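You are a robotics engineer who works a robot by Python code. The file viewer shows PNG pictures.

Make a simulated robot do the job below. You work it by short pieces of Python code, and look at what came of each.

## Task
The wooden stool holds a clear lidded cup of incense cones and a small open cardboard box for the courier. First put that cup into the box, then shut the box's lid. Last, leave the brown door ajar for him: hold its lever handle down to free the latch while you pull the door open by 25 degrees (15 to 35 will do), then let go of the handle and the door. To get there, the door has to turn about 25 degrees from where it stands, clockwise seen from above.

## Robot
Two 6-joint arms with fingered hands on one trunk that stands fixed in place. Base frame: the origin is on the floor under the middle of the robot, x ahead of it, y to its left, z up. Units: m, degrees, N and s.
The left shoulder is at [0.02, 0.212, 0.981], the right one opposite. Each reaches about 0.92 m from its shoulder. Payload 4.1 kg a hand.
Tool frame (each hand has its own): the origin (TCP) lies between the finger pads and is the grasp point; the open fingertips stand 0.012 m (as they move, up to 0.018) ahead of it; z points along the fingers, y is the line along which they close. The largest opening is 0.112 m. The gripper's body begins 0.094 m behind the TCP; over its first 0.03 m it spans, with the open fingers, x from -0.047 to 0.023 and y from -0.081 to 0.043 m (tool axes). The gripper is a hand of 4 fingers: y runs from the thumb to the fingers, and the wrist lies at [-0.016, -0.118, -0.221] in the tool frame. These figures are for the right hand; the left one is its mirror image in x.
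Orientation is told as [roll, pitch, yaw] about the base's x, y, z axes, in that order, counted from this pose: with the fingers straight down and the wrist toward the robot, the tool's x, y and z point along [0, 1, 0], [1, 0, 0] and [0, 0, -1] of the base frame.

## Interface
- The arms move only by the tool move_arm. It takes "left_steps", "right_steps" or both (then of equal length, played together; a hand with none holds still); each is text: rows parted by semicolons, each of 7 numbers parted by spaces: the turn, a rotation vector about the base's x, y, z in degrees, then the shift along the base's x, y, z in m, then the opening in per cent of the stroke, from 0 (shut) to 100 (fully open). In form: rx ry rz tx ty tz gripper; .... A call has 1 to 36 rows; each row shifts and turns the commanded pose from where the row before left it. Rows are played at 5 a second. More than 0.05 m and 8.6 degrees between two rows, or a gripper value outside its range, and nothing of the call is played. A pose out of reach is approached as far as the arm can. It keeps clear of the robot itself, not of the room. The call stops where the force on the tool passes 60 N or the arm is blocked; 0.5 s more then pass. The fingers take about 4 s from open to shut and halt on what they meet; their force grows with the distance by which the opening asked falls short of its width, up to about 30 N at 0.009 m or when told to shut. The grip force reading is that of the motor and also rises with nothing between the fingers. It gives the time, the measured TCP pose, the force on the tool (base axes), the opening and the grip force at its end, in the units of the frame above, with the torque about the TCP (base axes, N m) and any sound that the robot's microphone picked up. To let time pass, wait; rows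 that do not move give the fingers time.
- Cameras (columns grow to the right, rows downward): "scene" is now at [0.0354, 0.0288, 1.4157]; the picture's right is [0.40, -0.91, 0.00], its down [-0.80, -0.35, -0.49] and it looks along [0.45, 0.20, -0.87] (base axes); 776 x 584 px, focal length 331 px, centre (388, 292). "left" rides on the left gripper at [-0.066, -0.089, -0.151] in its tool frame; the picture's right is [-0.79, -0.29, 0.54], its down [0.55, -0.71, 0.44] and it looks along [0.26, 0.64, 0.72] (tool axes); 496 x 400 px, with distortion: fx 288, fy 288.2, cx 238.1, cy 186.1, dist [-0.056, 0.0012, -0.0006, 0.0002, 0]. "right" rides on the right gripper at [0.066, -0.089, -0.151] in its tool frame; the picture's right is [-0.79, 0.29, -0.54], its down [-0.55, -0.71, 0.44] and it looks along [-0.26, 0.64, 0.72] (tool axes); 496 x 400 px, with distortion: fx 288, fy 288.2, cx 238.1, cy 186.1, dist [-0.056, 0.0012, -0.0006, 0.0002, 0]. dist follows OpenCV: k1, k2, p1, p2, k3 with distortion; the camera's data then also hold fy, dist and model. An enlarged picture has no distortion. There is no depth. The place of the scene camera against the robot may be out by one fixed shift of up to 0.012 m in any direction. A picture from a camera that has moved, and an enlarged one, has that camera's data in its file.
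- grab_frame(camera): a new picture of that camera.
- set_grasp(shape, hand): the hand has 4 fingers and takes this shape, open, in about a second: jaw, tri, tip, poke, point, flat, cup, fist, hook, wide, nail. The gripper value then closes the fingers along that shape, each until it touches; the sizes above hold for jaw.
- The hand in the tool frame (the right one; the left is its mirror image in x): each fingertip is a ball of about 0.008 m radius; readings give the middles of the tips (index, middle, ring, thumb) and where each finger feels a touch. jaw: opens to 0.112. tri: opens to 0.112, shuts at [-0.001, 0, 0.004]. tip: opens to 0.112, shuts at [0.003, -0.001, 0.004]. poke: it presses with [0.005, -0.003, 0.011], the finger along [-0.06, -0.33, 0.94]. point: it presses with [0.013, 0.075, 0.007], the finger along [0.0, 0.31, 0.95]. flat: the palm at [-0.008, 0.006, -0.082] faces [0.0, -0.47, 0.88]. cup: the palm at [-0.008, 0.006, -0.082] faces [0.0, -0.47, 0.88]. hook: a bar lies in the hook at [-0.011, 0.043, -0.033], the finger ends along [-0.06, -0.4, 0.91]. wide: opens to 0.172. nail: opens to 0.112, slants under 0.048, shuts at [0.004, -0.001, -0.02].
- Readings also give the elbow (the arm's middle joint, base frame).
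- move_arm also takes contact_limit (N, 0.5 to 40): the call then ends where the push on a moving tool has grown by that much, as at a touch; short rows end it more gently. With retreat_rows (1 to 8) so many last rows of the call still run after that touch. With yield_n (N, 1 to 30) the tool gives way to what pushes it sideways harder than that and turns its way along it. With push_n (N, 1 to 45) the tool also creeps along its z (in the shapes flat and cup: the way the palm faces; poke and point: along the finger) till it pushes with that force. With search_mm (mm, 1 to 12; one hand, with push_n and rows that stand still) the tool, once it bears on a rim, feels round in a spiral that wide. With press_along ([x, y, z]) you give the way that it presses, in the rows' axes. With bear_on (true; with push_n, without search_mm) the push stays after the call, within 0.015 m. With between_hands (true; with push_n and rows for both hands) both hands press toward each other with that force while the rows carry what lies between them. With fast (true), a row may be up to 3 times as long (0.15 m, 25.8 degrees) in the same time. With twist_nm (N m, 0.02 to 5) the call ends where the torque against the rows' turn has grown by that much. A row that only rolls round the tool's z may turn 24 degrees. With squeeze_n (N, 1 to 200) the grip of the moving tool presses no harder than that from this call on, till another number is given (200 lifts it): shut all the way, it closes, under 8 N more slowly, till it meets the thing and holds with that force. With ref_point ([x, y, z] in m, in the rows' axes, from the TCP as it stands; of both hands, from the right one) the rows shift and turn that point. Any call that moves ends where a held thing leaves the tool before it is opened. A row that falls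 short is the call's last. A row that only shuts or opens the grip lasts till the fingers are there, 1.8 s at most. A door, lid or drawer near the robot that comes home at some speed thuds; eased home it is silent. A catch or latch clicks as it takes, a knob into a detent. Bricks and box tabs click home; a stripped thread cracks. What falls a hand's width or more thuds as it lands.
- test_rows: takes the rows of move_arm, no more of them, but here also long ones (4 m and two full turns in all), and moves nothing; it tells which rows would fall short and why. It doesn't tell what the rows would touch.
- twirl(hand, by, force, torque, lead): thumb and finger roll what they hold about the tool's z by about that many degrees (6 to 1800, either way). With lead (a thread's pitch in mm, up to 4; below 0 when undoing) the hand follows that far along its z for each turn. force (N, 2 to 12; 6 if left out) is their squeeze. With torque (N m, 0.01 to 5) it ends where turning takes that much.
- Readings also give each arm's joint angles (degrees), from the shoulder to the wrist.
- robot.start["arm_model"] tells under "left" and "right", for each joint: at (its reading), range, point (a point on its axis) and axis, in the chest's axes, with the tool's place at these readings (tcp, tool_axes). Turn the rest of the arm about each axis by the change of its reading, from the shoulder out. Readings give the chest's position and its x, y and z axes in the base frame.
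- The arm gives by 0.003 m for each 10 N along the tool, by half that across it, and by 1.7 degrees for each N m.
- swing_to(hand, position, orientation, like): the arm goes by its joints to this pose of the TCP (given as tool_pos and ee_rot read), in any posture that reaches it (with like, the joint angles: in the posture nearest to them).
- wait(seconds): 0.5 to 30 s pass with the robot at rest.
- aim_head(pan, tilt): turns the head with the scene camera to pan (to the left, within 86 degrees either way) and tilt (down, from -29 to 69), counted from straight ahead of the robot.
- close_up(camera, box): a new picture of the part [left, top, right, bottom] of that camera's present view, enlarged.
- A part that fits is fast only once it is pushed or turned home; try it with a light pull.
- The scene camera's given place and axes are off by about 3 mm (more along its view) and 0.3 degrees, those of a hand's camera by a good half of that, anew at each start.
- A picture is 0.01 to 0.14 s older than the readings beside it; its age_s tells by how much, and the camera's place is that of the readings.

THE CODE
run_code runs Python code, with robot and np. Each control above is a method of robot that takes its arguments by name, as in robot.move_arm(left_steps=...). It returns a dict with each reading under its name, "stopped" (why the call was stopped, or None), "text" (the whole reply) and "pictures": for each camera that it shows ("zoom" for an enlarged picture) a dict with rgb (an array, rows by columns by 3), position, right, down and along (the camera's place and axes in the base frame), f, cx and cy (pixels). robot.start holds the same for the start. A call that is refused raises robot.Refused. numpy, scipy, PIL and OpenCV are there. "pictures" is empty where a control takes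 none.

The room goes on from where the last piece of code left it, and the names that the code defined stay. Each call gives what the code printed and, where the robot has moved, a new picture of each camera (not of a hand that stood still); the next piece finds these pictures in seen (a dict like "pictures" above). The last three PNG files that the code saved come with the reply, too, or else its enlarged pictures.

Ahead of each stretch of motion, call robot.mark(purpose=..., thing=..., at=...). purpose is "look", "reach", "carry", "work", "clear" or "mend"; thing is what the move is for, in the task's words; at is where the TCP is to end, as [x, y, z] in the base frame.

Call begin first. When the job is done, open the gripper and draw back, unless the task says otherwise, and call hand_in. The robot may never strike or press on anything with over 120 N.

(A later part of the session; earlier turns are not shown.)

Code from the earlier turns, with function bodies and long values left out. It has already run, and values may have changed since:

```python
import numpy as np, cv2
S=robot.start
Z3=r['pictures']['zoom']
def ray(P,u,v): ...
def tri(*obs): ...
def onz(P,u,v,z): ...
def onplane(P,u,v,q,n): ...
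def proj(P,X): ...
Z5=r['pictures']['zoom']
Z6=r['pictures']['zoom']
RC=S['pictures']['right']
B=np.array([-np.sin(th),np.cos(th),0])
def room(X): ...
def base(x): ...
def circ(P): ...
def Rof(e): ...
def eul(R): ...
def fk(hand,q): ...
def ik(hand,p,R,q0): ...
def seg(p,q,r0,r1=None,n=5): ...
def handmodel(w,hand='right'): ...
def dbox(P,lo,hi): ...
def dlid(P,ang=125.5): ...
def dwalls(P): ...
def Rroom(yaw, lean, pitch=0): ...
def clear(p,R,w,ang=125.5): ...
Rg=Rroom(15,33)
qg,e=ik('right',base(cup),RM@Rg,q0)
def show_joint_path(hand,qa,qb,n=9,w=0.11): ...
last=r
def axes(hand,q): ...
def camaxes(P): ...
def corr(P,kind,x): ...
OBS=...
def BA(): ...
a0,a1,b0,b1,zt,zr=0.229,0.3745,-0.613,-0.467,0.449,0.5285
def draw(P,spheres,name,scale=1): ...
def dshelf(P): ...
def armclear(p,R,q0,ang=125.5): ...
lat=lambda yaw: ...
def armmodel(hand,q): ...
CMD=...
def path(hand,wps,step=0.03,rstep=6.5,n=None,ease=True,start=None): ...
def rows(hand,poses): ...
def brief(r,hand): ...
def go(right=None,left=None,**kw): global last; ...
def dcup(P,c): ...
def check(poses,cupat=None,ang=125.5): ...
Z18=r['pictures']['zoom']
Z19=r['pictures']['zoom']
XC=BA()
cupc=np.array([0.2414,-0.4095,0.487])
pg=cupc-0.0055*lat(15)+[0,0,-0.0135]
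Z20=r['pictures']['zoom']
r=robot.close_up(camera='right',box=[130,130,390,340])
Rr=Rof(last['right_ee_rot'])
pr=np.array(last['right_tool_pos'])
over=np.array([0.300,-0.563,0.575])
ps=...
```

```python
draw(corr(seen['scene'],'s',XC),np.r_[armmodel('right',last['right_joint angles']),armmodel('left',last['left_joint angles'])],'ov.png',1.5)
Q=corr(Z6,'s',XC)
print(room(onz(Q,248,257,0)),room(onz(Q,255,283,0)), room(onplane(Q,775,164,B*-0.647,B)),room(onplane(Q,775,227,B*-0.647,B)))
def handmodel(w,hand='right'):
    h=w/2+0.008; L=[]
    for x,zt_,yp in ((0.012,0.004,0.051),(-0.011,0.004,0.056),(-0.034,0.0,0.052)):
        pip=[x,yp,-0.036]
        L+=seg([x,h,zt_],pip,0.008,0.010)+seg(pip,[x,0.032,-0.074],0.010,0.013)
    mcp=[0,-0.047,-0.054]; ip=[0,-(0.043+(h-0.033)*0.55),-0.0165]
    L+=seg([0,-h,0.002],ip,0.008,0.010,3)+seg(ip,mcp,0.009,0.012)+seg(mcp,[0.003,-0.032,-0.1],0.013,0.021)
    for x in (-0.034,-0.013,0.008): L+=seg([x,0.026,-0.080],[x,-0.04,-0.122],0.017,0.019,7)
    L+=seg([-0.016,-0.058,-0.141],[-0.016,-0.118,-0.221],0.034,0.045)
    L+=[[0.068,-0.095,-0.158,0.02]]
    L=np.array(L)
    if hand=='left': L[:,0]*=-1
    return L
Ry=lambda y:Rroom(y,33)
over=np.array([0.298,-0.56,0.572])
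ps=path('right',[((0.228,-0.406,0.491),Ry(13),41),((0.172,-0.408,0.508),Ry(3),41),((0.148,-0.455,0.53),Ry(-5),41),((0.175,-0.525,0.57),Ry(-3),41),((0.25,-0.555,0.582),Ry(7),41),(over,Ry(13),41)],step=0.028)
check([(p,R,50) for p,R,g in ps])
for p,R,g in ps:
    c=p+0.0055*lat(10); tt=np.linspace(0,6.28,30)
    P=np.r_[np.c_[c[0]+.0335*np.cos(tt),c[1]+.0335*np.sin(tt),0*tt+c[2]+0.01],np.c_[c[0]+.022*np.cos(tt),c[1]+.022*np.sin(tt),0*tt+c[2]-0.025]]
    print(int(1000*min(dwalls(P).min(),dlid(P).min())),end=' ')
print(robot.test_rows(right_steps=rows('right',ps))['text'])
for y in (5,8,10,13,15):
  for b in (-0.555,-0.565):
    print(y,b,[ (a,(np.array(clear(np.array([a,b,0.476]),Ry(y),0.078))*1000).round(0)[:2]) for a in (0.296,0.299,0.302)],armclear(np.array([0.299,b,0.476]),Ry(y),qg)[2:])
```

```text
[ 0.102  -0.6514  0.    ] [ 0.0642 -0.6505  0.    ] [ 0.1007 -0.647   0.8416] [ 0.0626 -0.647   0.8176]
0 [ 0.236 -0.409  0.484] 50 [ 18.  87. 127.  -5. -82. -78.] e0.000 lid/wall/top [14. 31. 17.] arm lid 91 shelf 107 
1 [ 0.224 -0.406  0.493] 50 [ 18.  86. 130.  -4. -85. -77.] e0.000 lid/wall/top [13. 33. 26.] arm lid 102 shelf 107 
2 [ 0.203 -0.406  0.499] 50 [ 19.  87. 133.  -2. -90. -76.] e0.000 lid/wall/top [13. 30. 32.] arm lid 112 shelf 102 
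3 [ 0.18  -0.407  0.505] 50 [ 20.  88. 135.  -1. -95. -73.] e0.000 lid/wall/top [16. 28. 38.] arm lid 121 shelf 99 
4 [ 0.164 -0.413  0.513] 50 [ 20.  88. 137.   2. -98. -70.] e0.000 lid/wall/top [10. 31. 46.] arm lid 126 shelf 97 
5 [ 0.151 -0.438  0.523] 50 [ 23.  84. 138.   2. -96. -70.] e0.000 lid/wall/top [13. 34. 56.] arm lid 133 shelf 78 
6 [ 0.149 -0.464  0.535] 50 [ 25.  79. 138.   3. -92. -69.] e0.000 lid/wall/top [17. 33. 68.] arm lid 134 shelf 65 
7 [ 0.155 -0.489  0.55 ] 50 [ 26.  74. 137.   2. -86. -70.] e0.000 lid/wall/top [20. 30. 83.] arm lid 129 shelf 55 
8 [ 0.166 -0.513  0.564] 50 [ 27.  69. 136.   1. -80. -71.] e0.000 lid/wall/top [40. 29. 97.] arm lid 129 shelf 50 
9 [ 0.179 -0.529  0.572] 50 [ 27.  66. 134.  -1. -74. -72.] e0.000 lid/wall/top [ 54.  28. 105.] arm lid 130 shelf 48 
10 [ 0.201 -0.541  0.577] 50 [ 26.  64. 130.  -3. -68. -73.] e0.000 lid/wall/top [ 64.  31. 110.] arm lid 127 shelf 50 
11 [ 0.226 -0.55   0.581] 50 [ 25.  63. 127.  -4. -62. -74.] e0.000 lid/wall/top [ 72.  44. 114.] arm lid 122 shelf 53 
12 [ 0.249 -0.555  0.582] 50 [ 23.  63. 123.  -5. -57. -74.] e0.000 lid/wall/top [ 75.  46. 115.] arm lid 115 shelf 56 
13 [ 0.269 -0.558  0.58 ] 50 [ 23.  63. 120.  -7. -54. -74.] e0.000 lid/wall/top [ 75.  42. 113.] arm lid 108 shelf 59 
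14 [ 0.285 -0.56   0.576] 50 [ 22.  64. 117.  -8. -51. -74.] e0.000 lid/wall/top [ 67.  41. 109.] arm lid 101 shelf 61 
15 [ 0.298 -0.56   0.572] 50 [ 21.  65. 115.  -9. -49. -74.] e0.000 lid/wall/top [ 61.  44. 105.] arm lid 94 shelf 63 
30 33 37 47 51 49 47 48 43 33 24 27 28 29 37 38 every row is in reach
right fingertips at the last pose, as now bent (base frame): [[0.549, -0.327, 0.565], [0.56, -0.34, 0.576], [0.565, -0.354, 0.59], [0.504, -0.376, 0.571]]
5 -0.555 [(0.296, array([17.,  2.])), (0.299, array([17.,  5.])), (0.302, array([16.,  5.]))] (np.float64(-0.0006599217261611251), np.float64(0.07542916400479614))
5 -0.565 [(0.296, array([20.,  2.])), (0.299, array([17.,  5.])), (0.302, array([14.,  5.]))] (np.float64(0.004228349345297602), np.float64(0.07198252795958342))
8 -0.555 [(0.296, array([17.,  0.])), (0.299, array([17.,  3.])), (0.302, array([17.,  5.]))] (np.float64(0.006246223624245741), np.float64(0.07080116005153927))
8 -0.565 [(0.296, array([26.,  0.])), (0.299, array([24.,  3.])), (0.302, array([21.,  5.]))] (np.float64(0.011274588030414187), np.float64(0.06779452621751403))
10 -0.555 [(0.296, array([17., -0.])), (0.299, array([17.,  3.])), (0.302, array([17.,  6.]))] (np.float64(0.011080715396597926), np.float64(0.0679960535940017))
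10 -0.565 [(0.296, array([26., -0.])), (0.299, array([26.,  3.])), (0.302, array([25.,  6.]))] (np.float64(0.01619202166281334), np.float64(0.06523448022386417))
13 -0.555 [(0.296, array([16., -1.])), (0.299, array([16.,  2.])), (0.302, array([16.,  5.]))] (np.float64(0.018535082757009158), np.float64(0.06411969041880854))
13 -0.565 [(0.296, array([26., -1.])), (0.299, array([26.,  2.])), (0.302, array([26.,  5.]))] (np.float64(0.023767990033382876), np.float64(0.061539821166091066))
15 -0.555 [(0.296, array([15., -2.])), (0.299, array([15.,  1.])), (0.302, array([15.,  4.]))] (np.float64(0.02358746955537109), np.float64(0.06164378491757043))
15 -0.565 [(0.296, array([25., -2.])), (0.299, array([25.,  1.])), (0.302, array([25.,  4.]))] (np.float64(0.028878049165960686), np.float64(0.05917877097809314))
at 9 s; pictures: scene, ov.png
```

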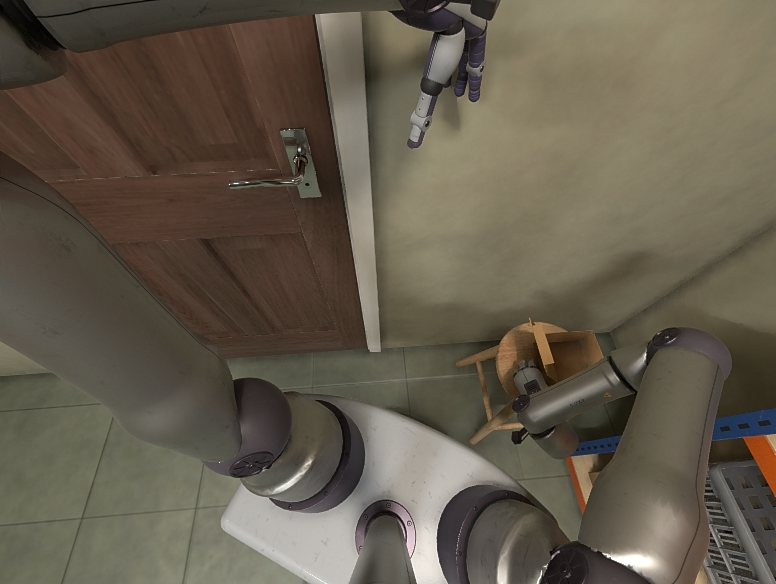

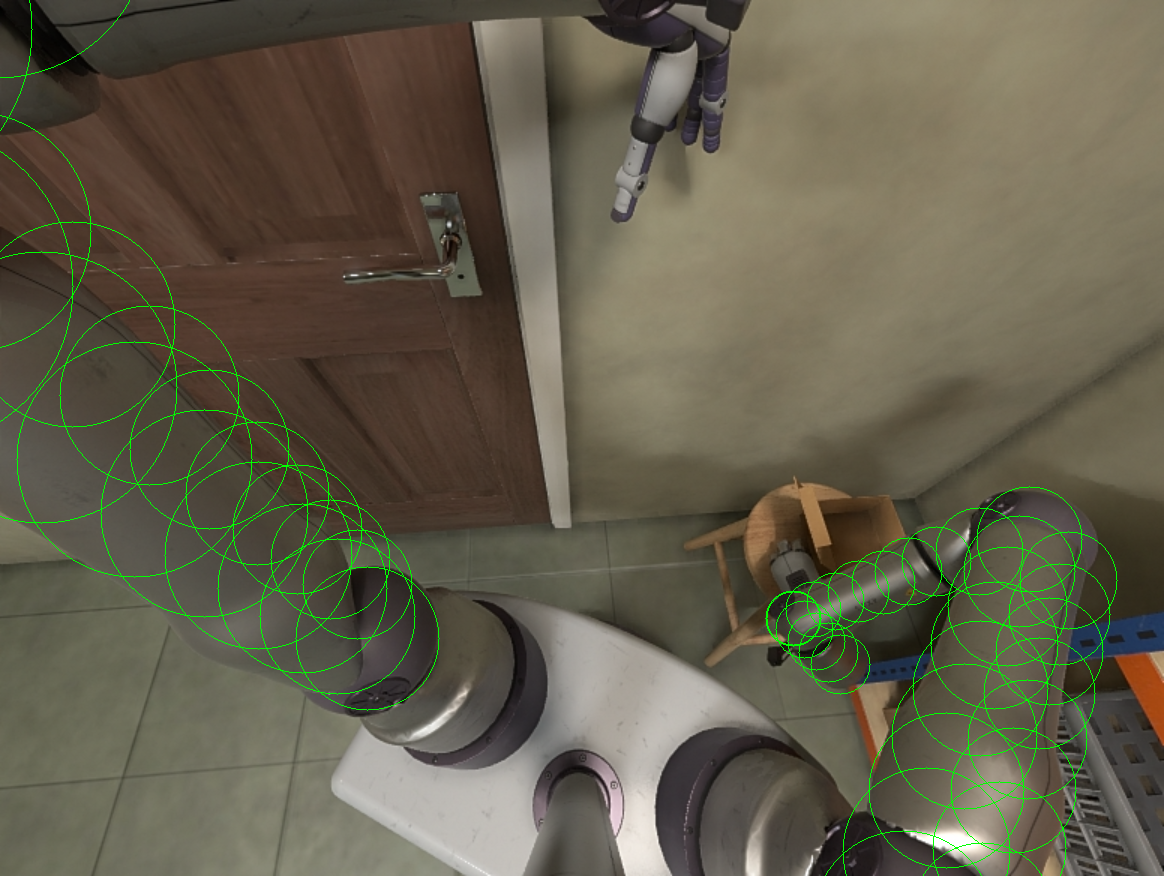

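```python
over=np.array([0.3035,-0.563,0.562]); place=np.array([0.3035,-0.563,0.476])
robot.mark(purpose='carry',thing='clear lidded cup of incense cones',at=[float(x) for x in base(place)])
ps=path('right',[((0.228,-0.405,0.491),Ry(13),41),((0.168,-0.405,0.508),Ry(3),41),((0.144,-0.455,0.53),Ry(-5),41),((0.172,-0.525,0.568),Ry(-3),41),((0.26,-0.557,0.58),Ry(9),41),(over,Ry(14),41)],step=0.028)
r=go(right=ps)
r=robot.close_up(camera='right',box=[20,90,400,400]); Z23=r['pictures']['zoom']
r=robot.close_up(camera='scene',box=[490,300,660,428]); Z24=r['pictures']['zoom']
r=robot.close_up(camera='left',box=[396,100,496,220]); Z25=r['pictures']['zoom']
```

```text
t 13.2 stopped None | tcp [ 0.3061 -0.5628  0.5619] eul [-33.4   0.3  14.1] F [ 0.8  0.2 -0.1] T [-0.01  0.02 -0.03] w 0.0504 grip 5.2
    right_shape: jaw
    right_fingertips: [[0.0091, 0.0334, 0.0041], [-0.0109, 0.0333, 0.0046], [-0.0312, 0.0274, -0.0001], [-0.0006, -0.0328, 0.0026]]
    right_touch: [[0.0073, 0.032, -0.0145], [-0.0084, 0.0279, 0.0], -, [-0.0011, -0.0301, -0.0093]]
    right_joint angles: [21.6, 66.0, 0.0, 112.8, -9.9, -47.8, -74.4]
    right_elbow: [0.3506, -0.3741, 1.0482]
    right joints allow a turn about the tool's z of: [290.0, -50.0]
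at 13 s; pictures: scene, right, 039_zoom.png, 040_zoom.png, 041_zoom.png
```

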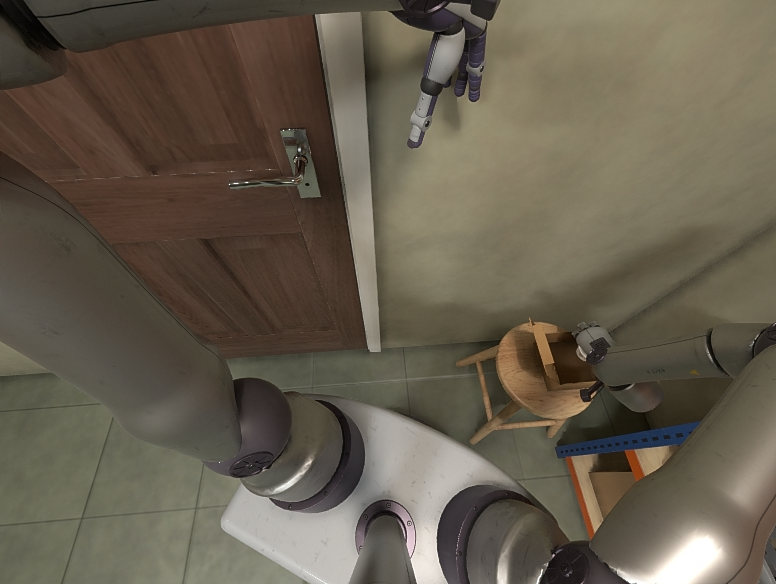

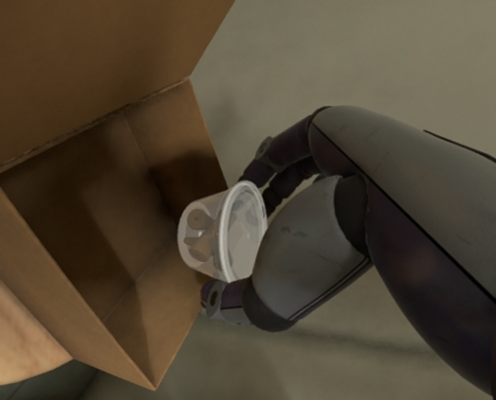

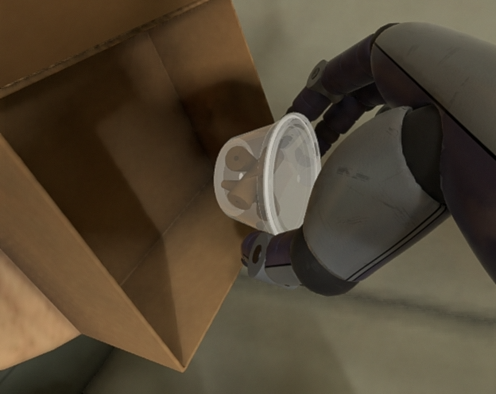

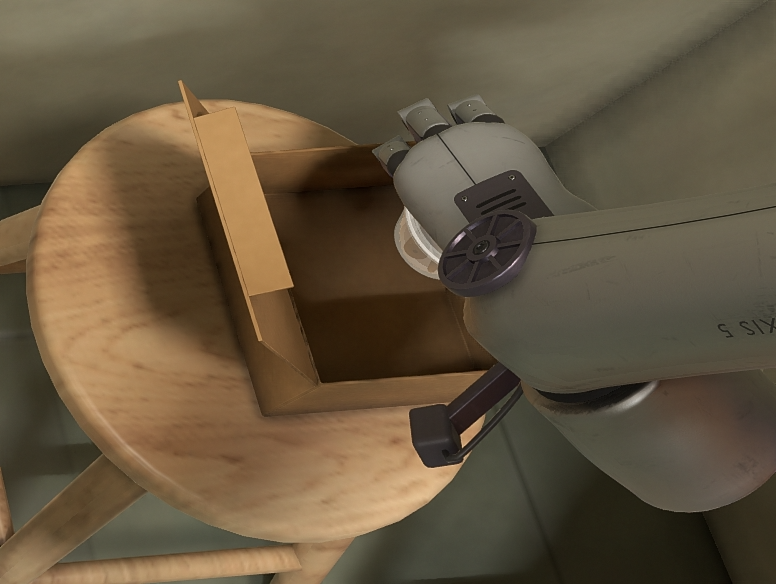

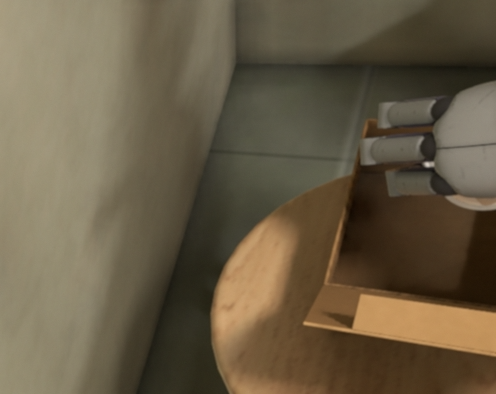

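```python
Qs,Ql,Qr=corr(Z24,'s',XC),corr(Z25,'l',XC),corr(Z23,'r',XC)
for n,a,b in [('mid1',(398,110),(360,165)),('mid2',(429,98),(363,138)),('ring1',(447,104),(377,127)),('ring2',(478,95),(379,103)),('idx',(373,151),(388,196))]:
    X,e=tri((Qs,*a),(Ql,*b)); print(n,room(X),e)
print('NR',room(onz(Qr,183,372,zr)),'FL',room(onz(corr(seen['right'],'r',XC),190,78,zr)))
Rr=Rof(last['right_ee_rot']);pr=np.array(last['right_tool_pos'])
H=handmodel(0.0504); P=pr+H[:,:3]@Rr.T
draw(Qr,np.c_[P,H[:,3]][:43],'ov.png',2)
Pr=room(P); 
for s in np.c_[Pr,H[:,3]][30:43]: print(s, 'amin',round(s[0]-s[3],4),'z placed',round(s[2]-0.086,3))
```

```text
mid1 [ 0.3692 -0.5281  0.5996] [0.0001, 0.0001]
mid2 [ 0.3709 -0.5421  0.6109] [0.0004, 0.0004]
ring1 [ 0.3651 -0.549   0.6144] [0.0006, 0.0006]
ring2 [ 0.3671 -0.5649  0.6199] [0.0004, 0.0004]
idx [ 0.351  -0.5151  0.583 ] [0.0001, 0.0001]
NR [ 0.23   -0.6102  0.5285] FL [ 0.375  -0.4664  0.5285]
[ 0.2741 -0.572   0.5604  0.008 ] amin 0.2661 z placed 0.474
[ 0.2681 -0.5683  0.5682  0.009 ] amin 0.2591 z placed 0.482
[ 0.2621 -0.5645  0.5759  0.01  ] amin 0.2521 z placed 0.49
[ 0.2621 -0.5645  0.5759  0.009 ] amin 0.2531 z placed 0.49
[ 0.2599 -0.5597  0.5837  0.0097] amin 0.2502 z placed 0.498
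[ 0.2578 -0.555   0.5916  0.0105] amin 0.2473 z placed 0.506
[ 0.2556 -0.5502  0.5994  0.0113] amin 0.2444 z placed 0.513
[ 0.2535 -0.5454  0.6072  0.012 ] amin 0.2415 z placed 0.521
[ 0.2535 -0.5454  0.6072  0.013 ] amin 0.2405 z placed 0.521
[ 0.2555 -0.5377  0.6164  0.015 ] amin 0.2405 z placed 0.53
[ 0.2574 -0.5301  0.6256  0.017 ] amin 0.2404 z placed 0.54
[ 0.2594 -0.5224  0.6347  0.019 ] amin 0.2404 z placed 0.549
[ 0.2614 -0.5147  0.6439  0.021 ] amin 0.2404 z placed 0.558
at 13 s; pictures: ov.png
```

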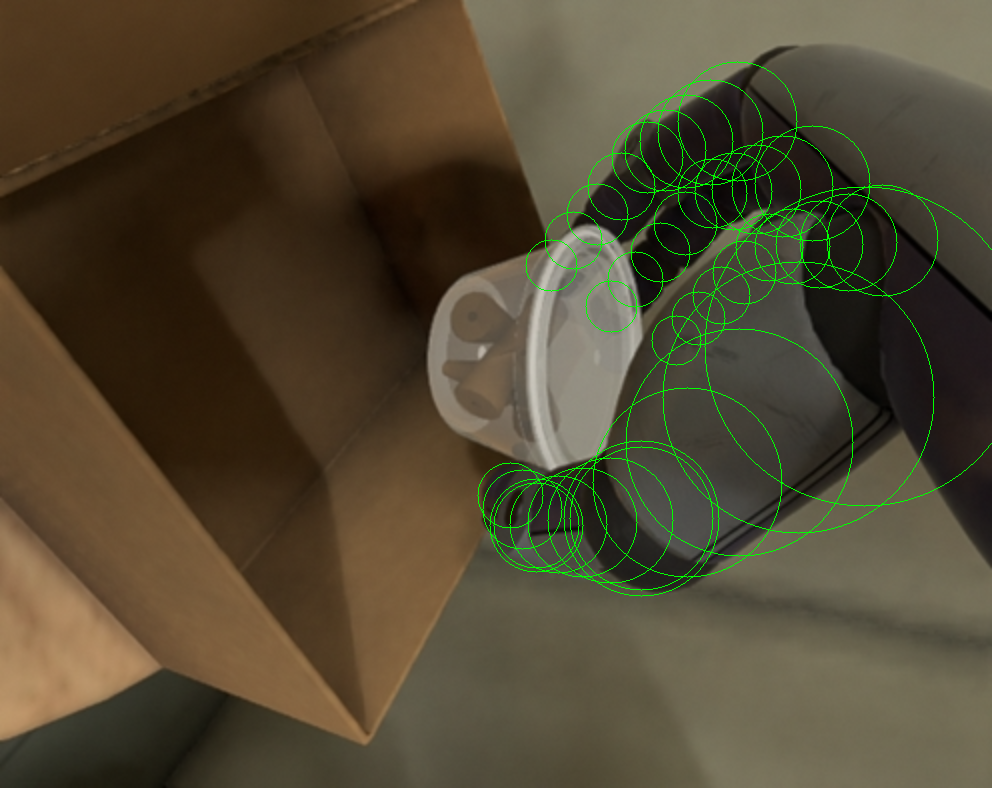

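```python
ps=path('right',[((0.3005,-0.563,0.502),Ry(14),41)],step=0.018)
r=go(right=ps)
m=room(r['right_tool_pos']); da=np.clip(0.3016-m[0],-0.003,0.003)*0.7; print(da)
p0=CMD['right'][0]
ps=[(np.array([p0[0]+da*min(1,(i+1)/2),p0[1],z]),Ry(14),41) for i,z in enumerate(np.r_[0.497,0.492,0.487,0.483,0.480,0.478,0.476,0.4745,0.473])]
r=go(right=ps,contact_limit=1.5)
r=robot.close_up(camera='scene',box=[490,300,660,428]); Z24=r['pictures']['zoom']
r=robot.close_up(camera='left',box=[396,100,496,220]); Z25=r['pictures']['zoom']
```

```text
t 14.7 stopped None | tcp [ 0.3007 -0.5633  0.5063] eul [-33.4   0.2  14.1] F [-0.8 -0.   0.6] T [ 0.04 -0.01 -0.01] w 0.0491 grip 4.9
    right_shape: jaw
    right_fingertips: [[0.0091, 0.0334, 0.0041], [-0.0102, 0.0315, 0.0051], [-0.0312, 0.0274, -0.0001], [-0.0004, -0.0331, 0.0037]]
    right_touch: [[0.0073, 0.0322, -0.0142], [-0.0089, 0.0278, -0.0002], -, [-0.0009, -0.0315, -0.0087]]
    right_joint angles: [24.8, 74.3, 0.0, 106.3, -12.8, -49.7, -74.8]
    right_elbow: [0.3559, -0.3804, 0.99]
    right joints allow a turn about the tool's z of: [290.0, -50.0]
0.0006134395793273183
t 17.2 stopped stopped in row 9 (right hand): the force on the tool changed by as much as was asked; the commanded pose now lies on the row's line, as far along as the tool got | tcp [ 0.3016 -0.564   0.4753] eul [-33.4   0.2  14.1] F [ 1.2  0.4 -0.1] T [-0.02  0.   -0.02] w 0.0437 grip 4.7
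    right_shape: jaw
    right_fingertips: [[0.009, 0.0294, 0.005], [-0.0106, 0.0298, 0.0039], [-0.0313, 0.0251, -0.0009], [0.0003, -0.0299, 0.0029]]
    right_touch: [[0.0059, 0.0302, -0.0191], [-0.0099, 0.0277, -0.0037], -, [-0.0001, -0.0309, -0.0231]]
    right_joint angles: [26.0, 78.6, 0.0, 101.7, -14.1, -49.3, -74.7]
    right_elbow: [0.3546, -0.3768, 0.9595]
    right joints allow a turn about the tool's z of: [290.0, -50.0]
    stopped in row 9 (right hand): the force on the tool changed by as much as was asked; the commanded pose now lies on the row's line, as far along as the tool got
at 17 s; pictures: scene, right, 045_zoom.png, 046_zoom.png
```

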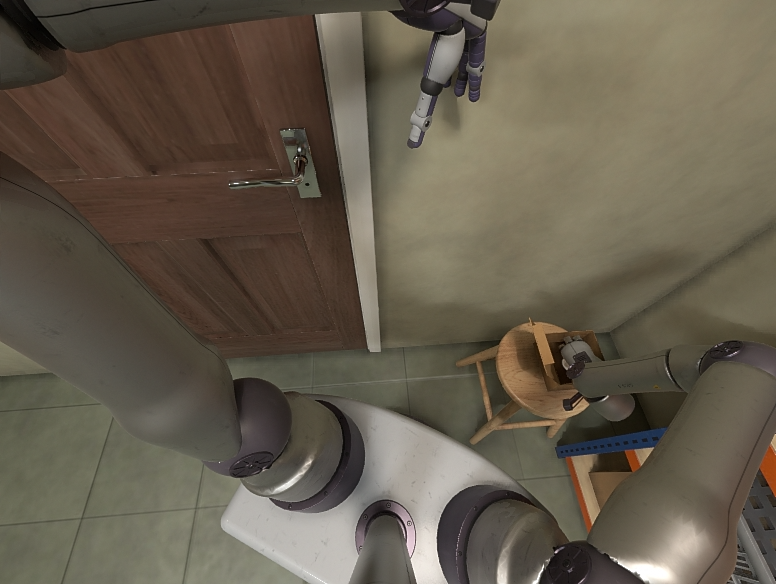

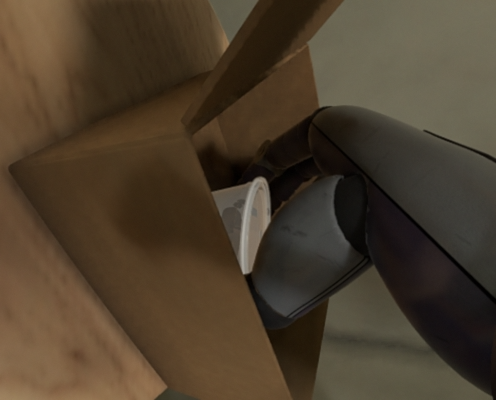

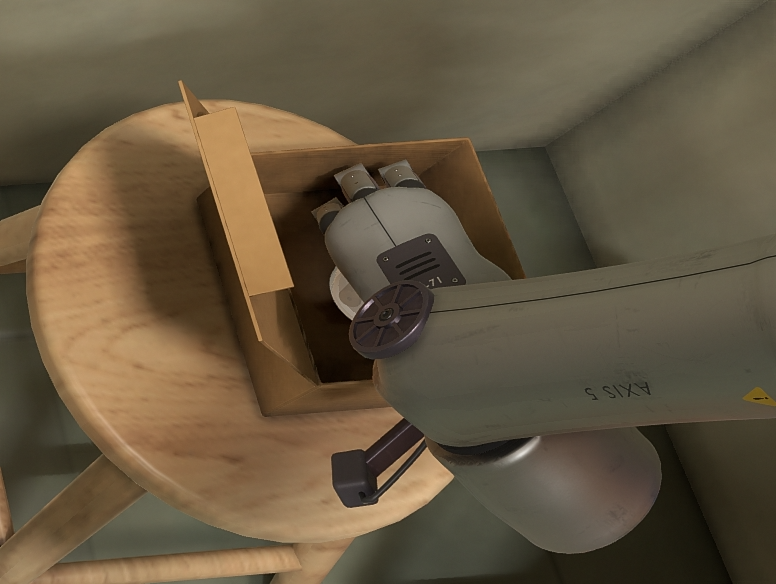

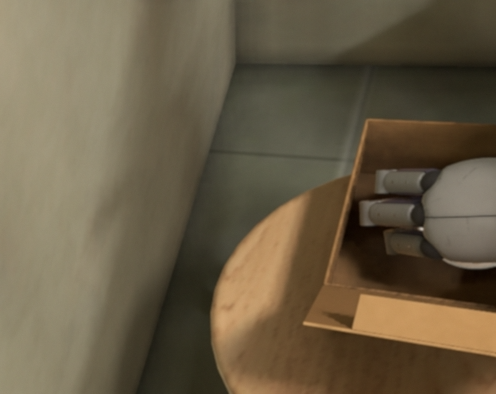

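```python
p0,R_,_=CMD['right']
robot.mark(purpose='clear',thing='clear lidded cup of incense cones',at=[float(x) for x in base([0.3016,-0.56,0.56])])
r=go(right=[(p0,R_,56),(p0,R_,72)])
r=robot.close_up(camera='right',box=[150,130,350,330]); Z23=r['pictures']['zoom']
r=robot.close_up(camera='scene',box=[520,320,630,403]); Z24=r['pictures']['zoom']
```

```text
t 19.4 stopped None | tcp [ 0.3015 -0.5641  0.4753] eul [-33.4   0.2  14.1] F [ 0.2 -0.3  0.6] T [-0.01 -0.02 -0.05] w 0.077 grip 0.1
    right_mean force: [-0.1, 0.01, -0.03]
    right_shape: jaw
    right_fingertips: [[0.0104, 0.0467, 0.0053], [-0.0114, 0.0478, 0.0037], [-0.0328, 0.0482, -0.0003], [-0.0011, -0.0488, 0.0028]]
    right_joint angles: [26.0, 78.6, 0.0, 101.7, -14.1, -49.3, -74.7]
    right_elbow: [0.3546, -0.3768, 0.9595]
    right joints allow a turn about the tool's z of: [290.0, -50.0]
at 19 s; pictures: scene, right, 049_zoom.png, 050_zoom.png
```

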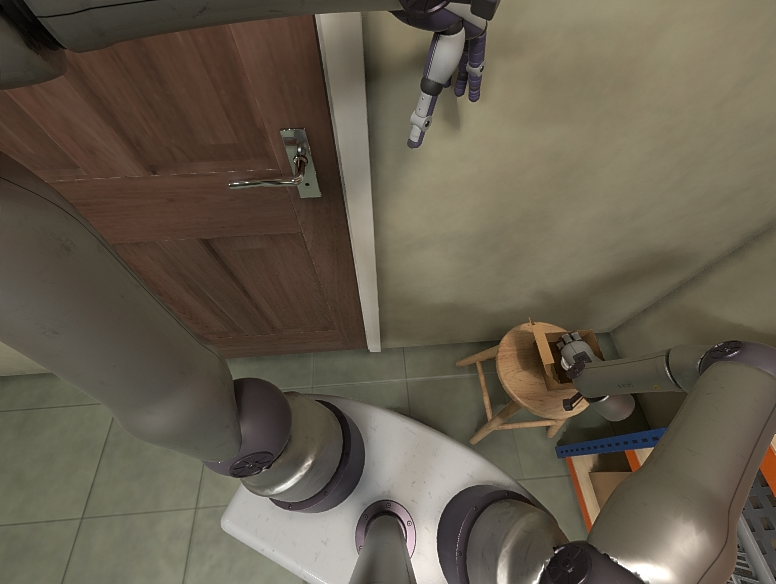

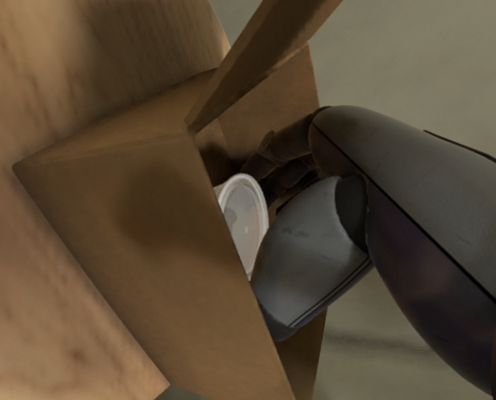

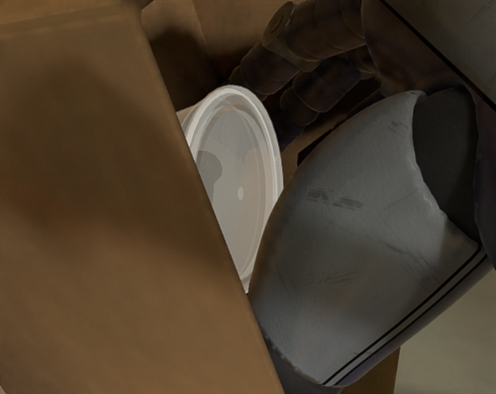

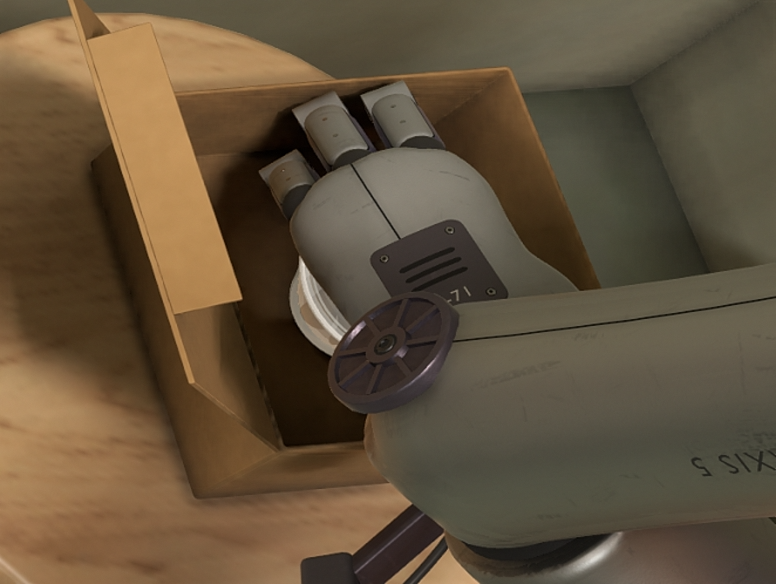

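```python
ps=path('right',[((0.3018,-0.562,0.52),Ry(14),72),((0.302,-0.555,0.565),Ry(14),72)],step=0.022)
r=go(right=ps)
r=robot.close_up(camera='right',box=[0,60,340,400]); Z23=r['pictures']['zoom']
r=robot.close_up(camera='scene',box=[490,300,660,428]); Z24=r['pictures']['zoom']
```

```text
t 21.0 stopped None | tcp [ 0.299  -0.5535  0.5658] eul [-32.9  -0.   14.2] F [-0.1  0.7  0.1] T [ 0.   -0.04  0.01] w 0.0771 grip 0.1
    right_shape: jaw
    right_fingertips: [[0.0104, 0.0467, 0.0053], [-0.0112, 0.0481, 0.0045], [-0.0328, 0.0482, -0.0003], [-0.0001, -0.0481, 0.0033]]
    right_joint angles: [21.3, 65.5, 0.0, 115.4, -9.6, -49.6, -74.2]
    right_elbow: [0.35, -0.3758, 1.0515]
    right joints allow a turn about the tool's z of: [290.0, -50.0]
at 21 s; pictures: scene, right, 053_zoom.png, 054_zoom.png
```

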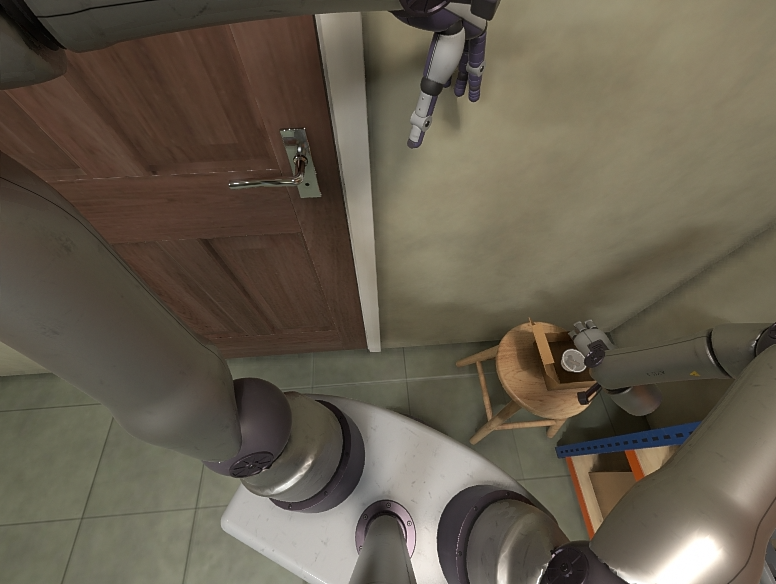

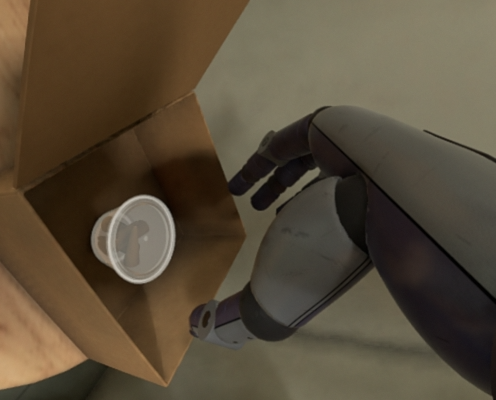

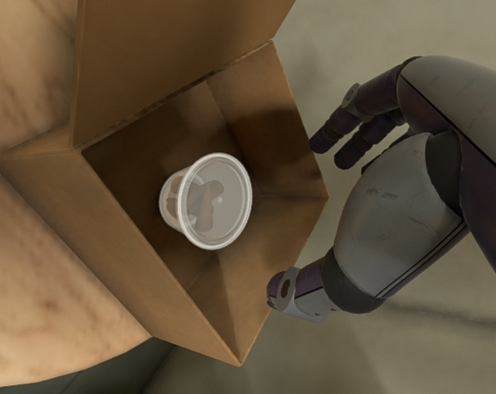

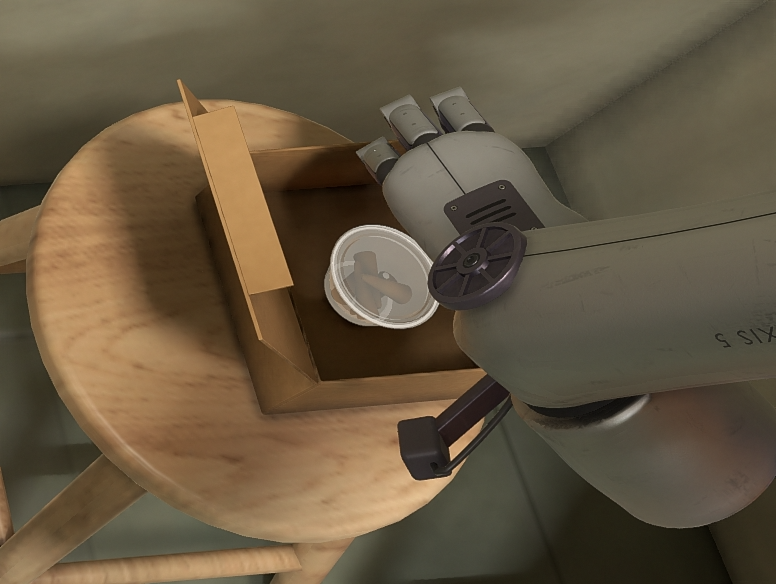

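```python
a0+=0.001;a1+=0.001
G=10
TIPS=np.array([[0.0075,0.0135,0.004],[-0.011,0.0135,0.004],[-0.0295,0.0135,0],[0,-0.0145,0.003]])
def lidun(t):
    t=np.radians(t); return np.array([0,-np.cos(t),np.sin(t)]),np.array([0,np.sin(t),np.cos(t)])
def Rlid(t): return Rroom(np.interp(t,[0,125],[0,0]),np.interp(t,[0,30,125],[8,12,30]),np.interp(t,[0,125],[0,0]))
def lidposes(angs,r0=0.132,amid=0.296,hinge=None):
    hinge=np.array([amid,b1,zr+0.001]) if hinge is None else hinge
    out=[];rr=r0;k0=2
    fine=np.arange(125.5,-6,-0.5); tab={}
    for t in fine:
        R=Rlid(t);u,n=lidun(t);T=TIPS@R.T;k=int(np.argmin(T@n))
        if k!=k0: rr+=(T[k]-T[k0])@u*0.3;k0=k
        p=hinge+rr*u+0.0095*n-T[k]; p[0]=amid; tab[t]=(p,R,G,k,rr)
    return [tab[round(t*2)/2] for t in angs]
for x in lidposes([125.5,115,105,90,75,60,45,30,15,5,0]): print(x[0],x[3],round(x[4],3))
p125=lidposes([125.5])[0][0]; u,n=lidun(125.5); behind=p125+0.016*n
ps=path('right',[((0.302,-0.52,0.64),Rroom(9,29),50),((0.30,-0.445,0.692),Rroom(4,24),25),((0.298,-0.36,0.69),Rroom(0,23),G),((0.296,-0.328,0.65),Rroom(0,27),G),(behind,Rlid(125.5),G)],step=0.028)
check(ps)
angs=[125.5,115,105,90,75,60,45,30,15,5,0]
check([x[:3] for x in lidposes(angs)],ang=angs)
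print(robot.test_rows(right_steps=rows('right',ps+[x[:3] for x in lidposes(angs)]))['text'])
```

```text
[ 0.296  -0.3571  0.6167] 2 0.132
[ 0.296  -0.3766  0.6312] 2 0.132
[ 0.296  -0.3972  0.6415] 2 0.132
[ 0.296  -0.4304  0.6498] 2 0.132
[ 0.296  -0.4644  0.6491] 2 0.132
[ 0.296  -0.4967  0.6396] 2 0.132
[ 0.296  -0.5251  0.622 ] 2 0.132
[ 0.296  -0.5477  0.5976] 2 0.132
[ 0.296  -0.575   0.5734] 1 0.126
[ 0.296  -0.5933  0.5546] 0 0.121
[ 0.296  -0.5946  0.544 ] 0 0.121
0 [ 0.302 -0.551  0.579] 68 [ 20.  64. 116.  -8. -49. -73.] e0.000 lid/wall/top [ 58.  41. 112.] arm lid 99 shelf 67 
1 [ 0.302 -0.546  0.595] 64 [ 18.  61. 118.  -6. -48. -73.] e0.000 lid/wall/top [ 61.  56. 129.] arm lid 114 shelf 72 
2 [ 0.302 -0.537  0.614] 58 [ 16.  59. 121.  -3. -47. -72.] e0.000 lid/wall/top [ 65.  74. 147.] arm lid 130 shelf 78 
3 [ 0.302 -0.526  0.632] 52 [ 14.  56. 123.   1. -47. -71.] e0.000 lid/wall/top [ 66.  93. 166.] arm lid 146 shelf 87 
4 [ 0.302 -0.511  0.65 ] 46 [ 11.  54. 125.   4. -46. -70.] e0.000 lid/wall/top [ 63. 108. 184.] arm lid 162 shelf 97 
5 [ 0.301 -0.491  0.67 ] 38 [  8.  51. 128.   8. -45. -68.] e0.000 lid/wall/top [ 57. 125. 204.] arm lid 179 shelf 111 
6 [ 0.301 -0.467  0.686] 31 [  4.  49. 131.  13. -46. -67.] e0.000 lid/wall/top [ 47. 142. 221.] arm lid 193 shelf 126 
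7 [ 0.3   -0.441  0.692] 24 [ -0.  49. 133.  17. -47. -64.] e0.000 lid/wall/top [ 29. 151. 226.] arm lid 199 shelf 142 
8 [ 0.299 -0.413  0.692] 19 [ -5.  50. 135.  21. -50. -61.] e0.000 lid/wall/top [  8. 160. 226.] arm lid 202 shelf 163 
9 [ 0.299 -0.384  0.691] 14 [-10.  52. 137.  25. -53. -58.] e0.000 lid/wall/top [ 15. 170. 226.] arm lid 208 shelf 191 
10 [ 0.298 -0.36   0.69 ] 10 [-14.  55. 138.  29. -57. -55.] e0.000 lid/wall/top [ 24. 180. 225.] arm lid 216 shelf 220 
11 [ 0.297 -0.34   0.676] 10 [-18.  60. 138.  31. -62. -53.] e0.000 lid/wall/top [ 25. 180. 211.] arm lid 211 shelf 254 
12 [ 0.296 -0.328  0.654] 10 [-20.  66. 136.  33. -67. -51.] e0.000 lid/wall/top [ 15. 169. 188.] arm lid 199 shelf 276 
13 [ 0.296 -0.33   0.636] 10 [-19.  70. 135.  32. -70. -51.] e0.000 lid/wall/top [  8. 156. 170.] arm lid 185 shelf 281 
14 [ 0.296 -0.335  0.62 ] 10 [-18.  73. 133.  32. -72. -52.] e0.000 lid/wall/top [  9. 141. 154.] arm lid 170 shelf 278 
15 [ 0.296 -0.344  0.607] 10 [-16.  75. 132.  30. -73. -53.] e0.000 lid/wall/top [  7. 126. 141.] arm lid 156 shelf 270 
0 [ 0.296 -0.357  0.617] 10 [-14.  72. 132.  29. -72. -55.] e0.000 lid/wall/top [ -8. 124. 150.] arm lid 156 shelf 255 
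1 [ 0.296 -0.377  0.631] 10 [-10.  67. 133.  26. -68. -57.] e0.000 lid/wall/top [ -5. 123. 165.] arm lid 157 shelf 224 
2 [ 0.296 -0.397  0.642] 10 [ -6.  62. 133.  23. -63. -58.] e0.000 lid/wall/top [ -5. 120. 176.] arm lid 159 shelf 192 
3 [ 0.296 -0.43   0.65 ] 10 [ -0.  57. 132.  18. -55. -60.] e0.000 lid/wall/top [ -5. 114. 184.] arm lid 162 shelf 149 
4 [ 0.296 -0.464  0.649] 10 [  6.  54. 128.  12. -46. -61.] e0.000 lid/wall/top [ -4. 105. 184.] arm lid 166 shelf 118 
5 [ 0.296 -0.497  0.64 ] 10 [ 11.  53. 123.   6. -39. -59.] e0.000 lid/wall/top [ -3.  97. 175.] arm lid 170 shelf 97 
6 [ 0.296 -0.525  0.622] 10 [ 16.  55. 118.  -1. -33. -55.] e0.000 lid/wall/top [ -2.  89. 158.] arm lid 175 shelf 81 
7 [ 0.296 -0.548  0.598] 10 [ 20.  58. 112. -10. -28. -49.] e0.000 lid/wall/top [ -1.  74. 134.] arm lid 181 shelf 67 
8 [ 0.296 -0.575  0.573] 10 [ 24.  61. 106. -19. -24. -42.] e0.000 lid/wall/top [  0.  41. 110.] arm lid 189 shelf 55 
9 [ 0.296 -0.593  0.555] 10 [ 27.  64. 101. -27. -22. -36.] e0.000 lid/wall/top [ 0. 16. 92.] arm lid 194 shelf 41 
10 [ 0.296 -0.595  0.544] 10 [ 27.  65.  99. -29. -22. -34.] e0.000 lid/wall/top [-0.  6. 81.] arm lid 195 shelf 39 
every row is in reach
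right fingertips at the last pose, as now bent (base frame): [[0.578, -0.353, 0.538], [0.589, -0.371, 0.542], [0.599, -0.39, 0.549], [0.499, -0.407, 0.541]]
at 21 s; pictures: scene
```

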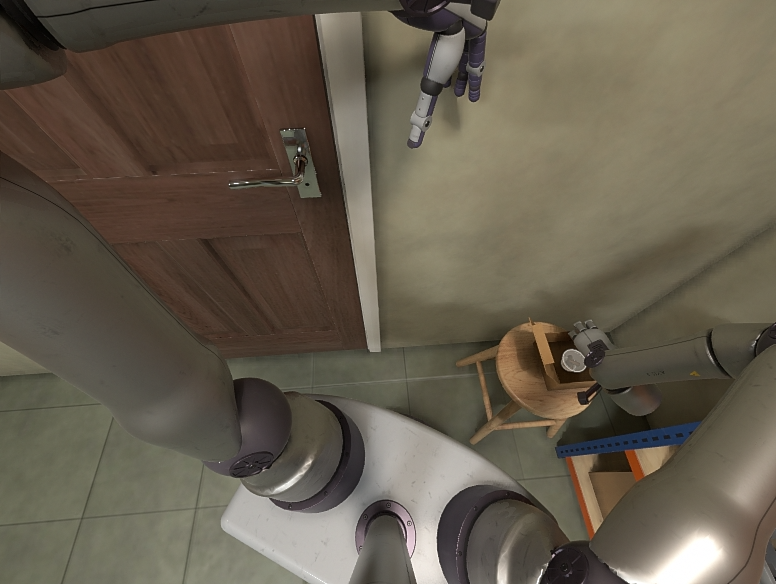

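```python
def Rlid(t): return Rroom(np.interp(t,[0,125],[-8,0]),np.interp(t,[0,30,125],[7,12,31]))
p125=lidposes([125.5])[0][0]; behind=p125+0.014*n+0.003*u
ps=path('right',[((0.302,-0.515,0.645),Rroom(9,29),50),((0.30,-0.445,0.699),Rroom(4,24),25),((0.298,-0.36,0.696),Rroom(0,23),G),((0.296,-0.322,0.652),Rroom(0,28),G),(behind,Rlid(125.5),G)],step=0.028)
robot.mark(purpose='reach',thing="box's lid",at=[float(x) for x in base(behind)])
r=go(right=ps,squeeze_n=200)
r=robot.close_up(camera='scene',box=[470,290,650,425]); Z24=r['pictures']['zoom']
r=robot.close_up(camera='left',box=[396,120,496,260]); Z25=r['pictures']['zoom']
```

```text
t 24.9 stopped None | tcp [ 0.2972 -0.3442  0.6113] eul [-30.8  -0.1   0.1] F [ 0.7  1.  -0.3] T [-0.01 -0.03  0.02] w 0.0115 grip 0.0
    right_shape: jaw
    right_fingertips: [[0.0074, 0.0139, 0.0052], [-0.0107, 0.0125, 0.0041], [-0.0301, 0.0139, 0.0], [0.0004, -0.0143, 0.0034]]
    right_joint angles: [-15.6, 74.4, 0.0, 132.0, 30.4, -73.8, -53.6]
    right_elbow: [0.3769, -0.1353, 1.0758]
    right joints allow a turn about the tool's z of: [280.0, -50.0]
at 25 s; pictures: scene, right, 059_zoom.png, 060_zoom.png
```

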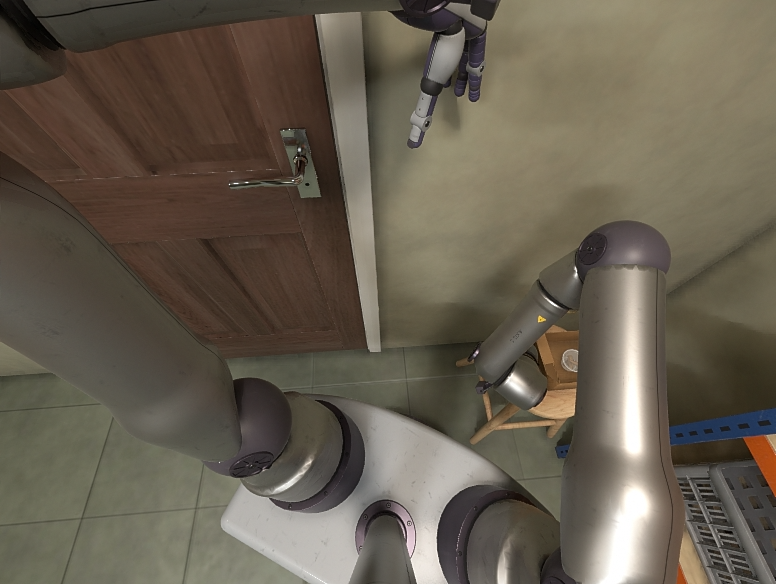

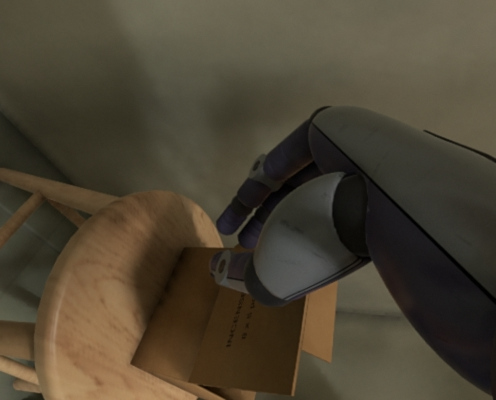

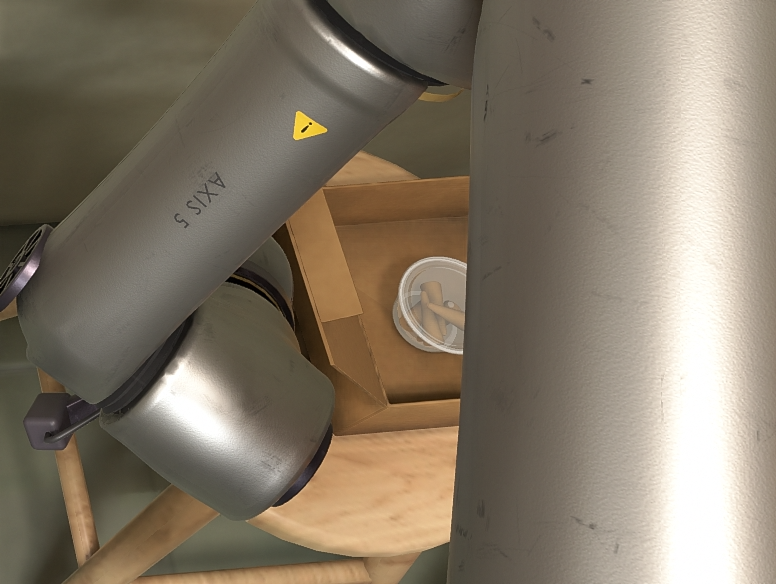

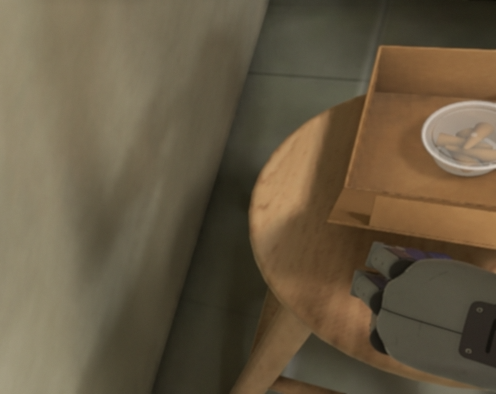

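```python
robot.mark(purpose='work',thing="box's lid",at=[float(x) for x in base(lidposes([0])[0][0])])
ps=[x[:3] for x in lidposes([125.5,121.5,117,112,107,102,97,93,90])]
ps=[((behind+ps[0][0])/2,ps[0][1],G)]+ps
r=go(right=ps)
r=robot.close_up(camera='scene',box=[470,290,650,425]); Z24=r['pictures']['zoom']
r=robot.close_up(camera='left',box=[396,120,496,260]); Z25=r['pictures']['zoom']
```

```text
t 27.2 stopped None | tcp [ 0.2962 -0.428   0.6492] eul [-23.6  -0.4  -2.2] F [ 0.3  0.2 -0.1] T [0.   0.01 0.01] w 0.0115 grip 0.0
    right_shape: jaw
    right_fingertips: [[0.0074, 0.0139, 0.0052], [-0.0107, 0.0125, 0.0041], [-0.0301, 0.0139, 0.0], [0.0004, -0.0143, 0.0034]]
    right_joint angles: [-1.0, 57.8, 0.0, 131.9, 19.7, -56.4, -59.1]
    right_elbow: [0.3532, -0.2633, 1.1395]
    right joints allow a turn about the tool's z of: [280.0, -40.0]
at 27 s; pictures: scene, right, 063_zoom.png, 064_zoom.png
```

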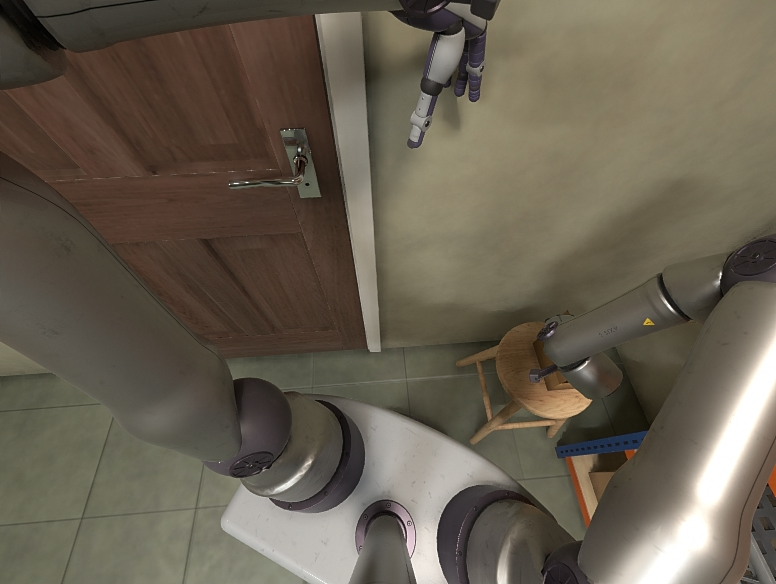

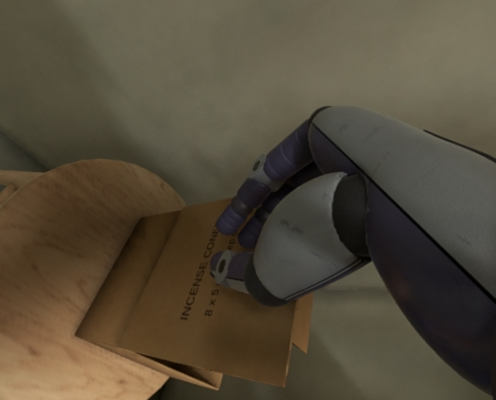

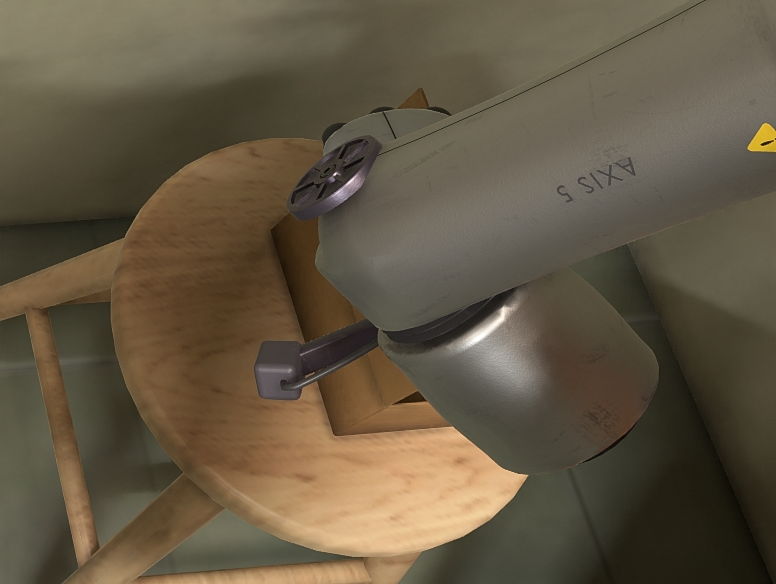

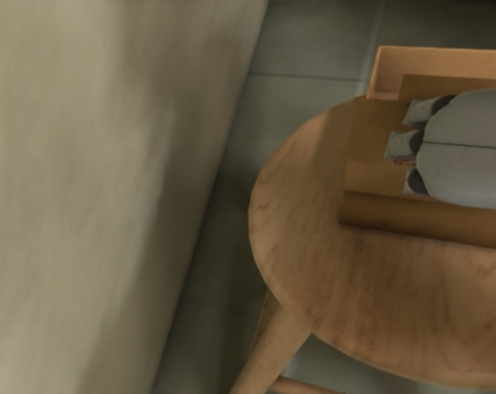

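```python
ps=[x[:3] for x in lidposes([86,80,73,66,59,52,45,38,32,26,21,17,14])]
r=go(right=ps)
r=robot.close_up(camera='right',box=[30,110,390,400]); Z23=r['pictures']['zoom']
r=robot.close_up(camera='scene',box=[470,290,650,425]); Z24=r['pictures']['zoom']
r=robot.close_up(camera='left',box=[396,120,496,260]); Z25=r['pictures']['zoom']
```

```text
t 30.2 stopped None | tcp [ 0.2952 -0.5742  0.5707] eul [-8.9 -0.3 -7.1] F [-0.1  0.5  0.4] T [ 0.03  0.01 -0.01] w 0.0115 grip 0.1
    right_shape: jaw
    right_fingertips: [[0.0074, 0.0139, 0.0052], [-0.0107, 0.0125, 0.0041], [-0.0301, 0.0139, 0.0], [0.0004, -0.0143, 0.0034]]
    right_joint angles: [23.1, 61.3, 0.0, 105.4, -10.3, -26.2, -43.1]
    right_elbow: [0.3347, -0.3902, 1.073]
    right joints allow a turn about the tool's z of: [230.0, -20.0]
at 30 s; pictures: scene, right, 067_zoom.png, 068_zoom.png, 069_zoom.png
```

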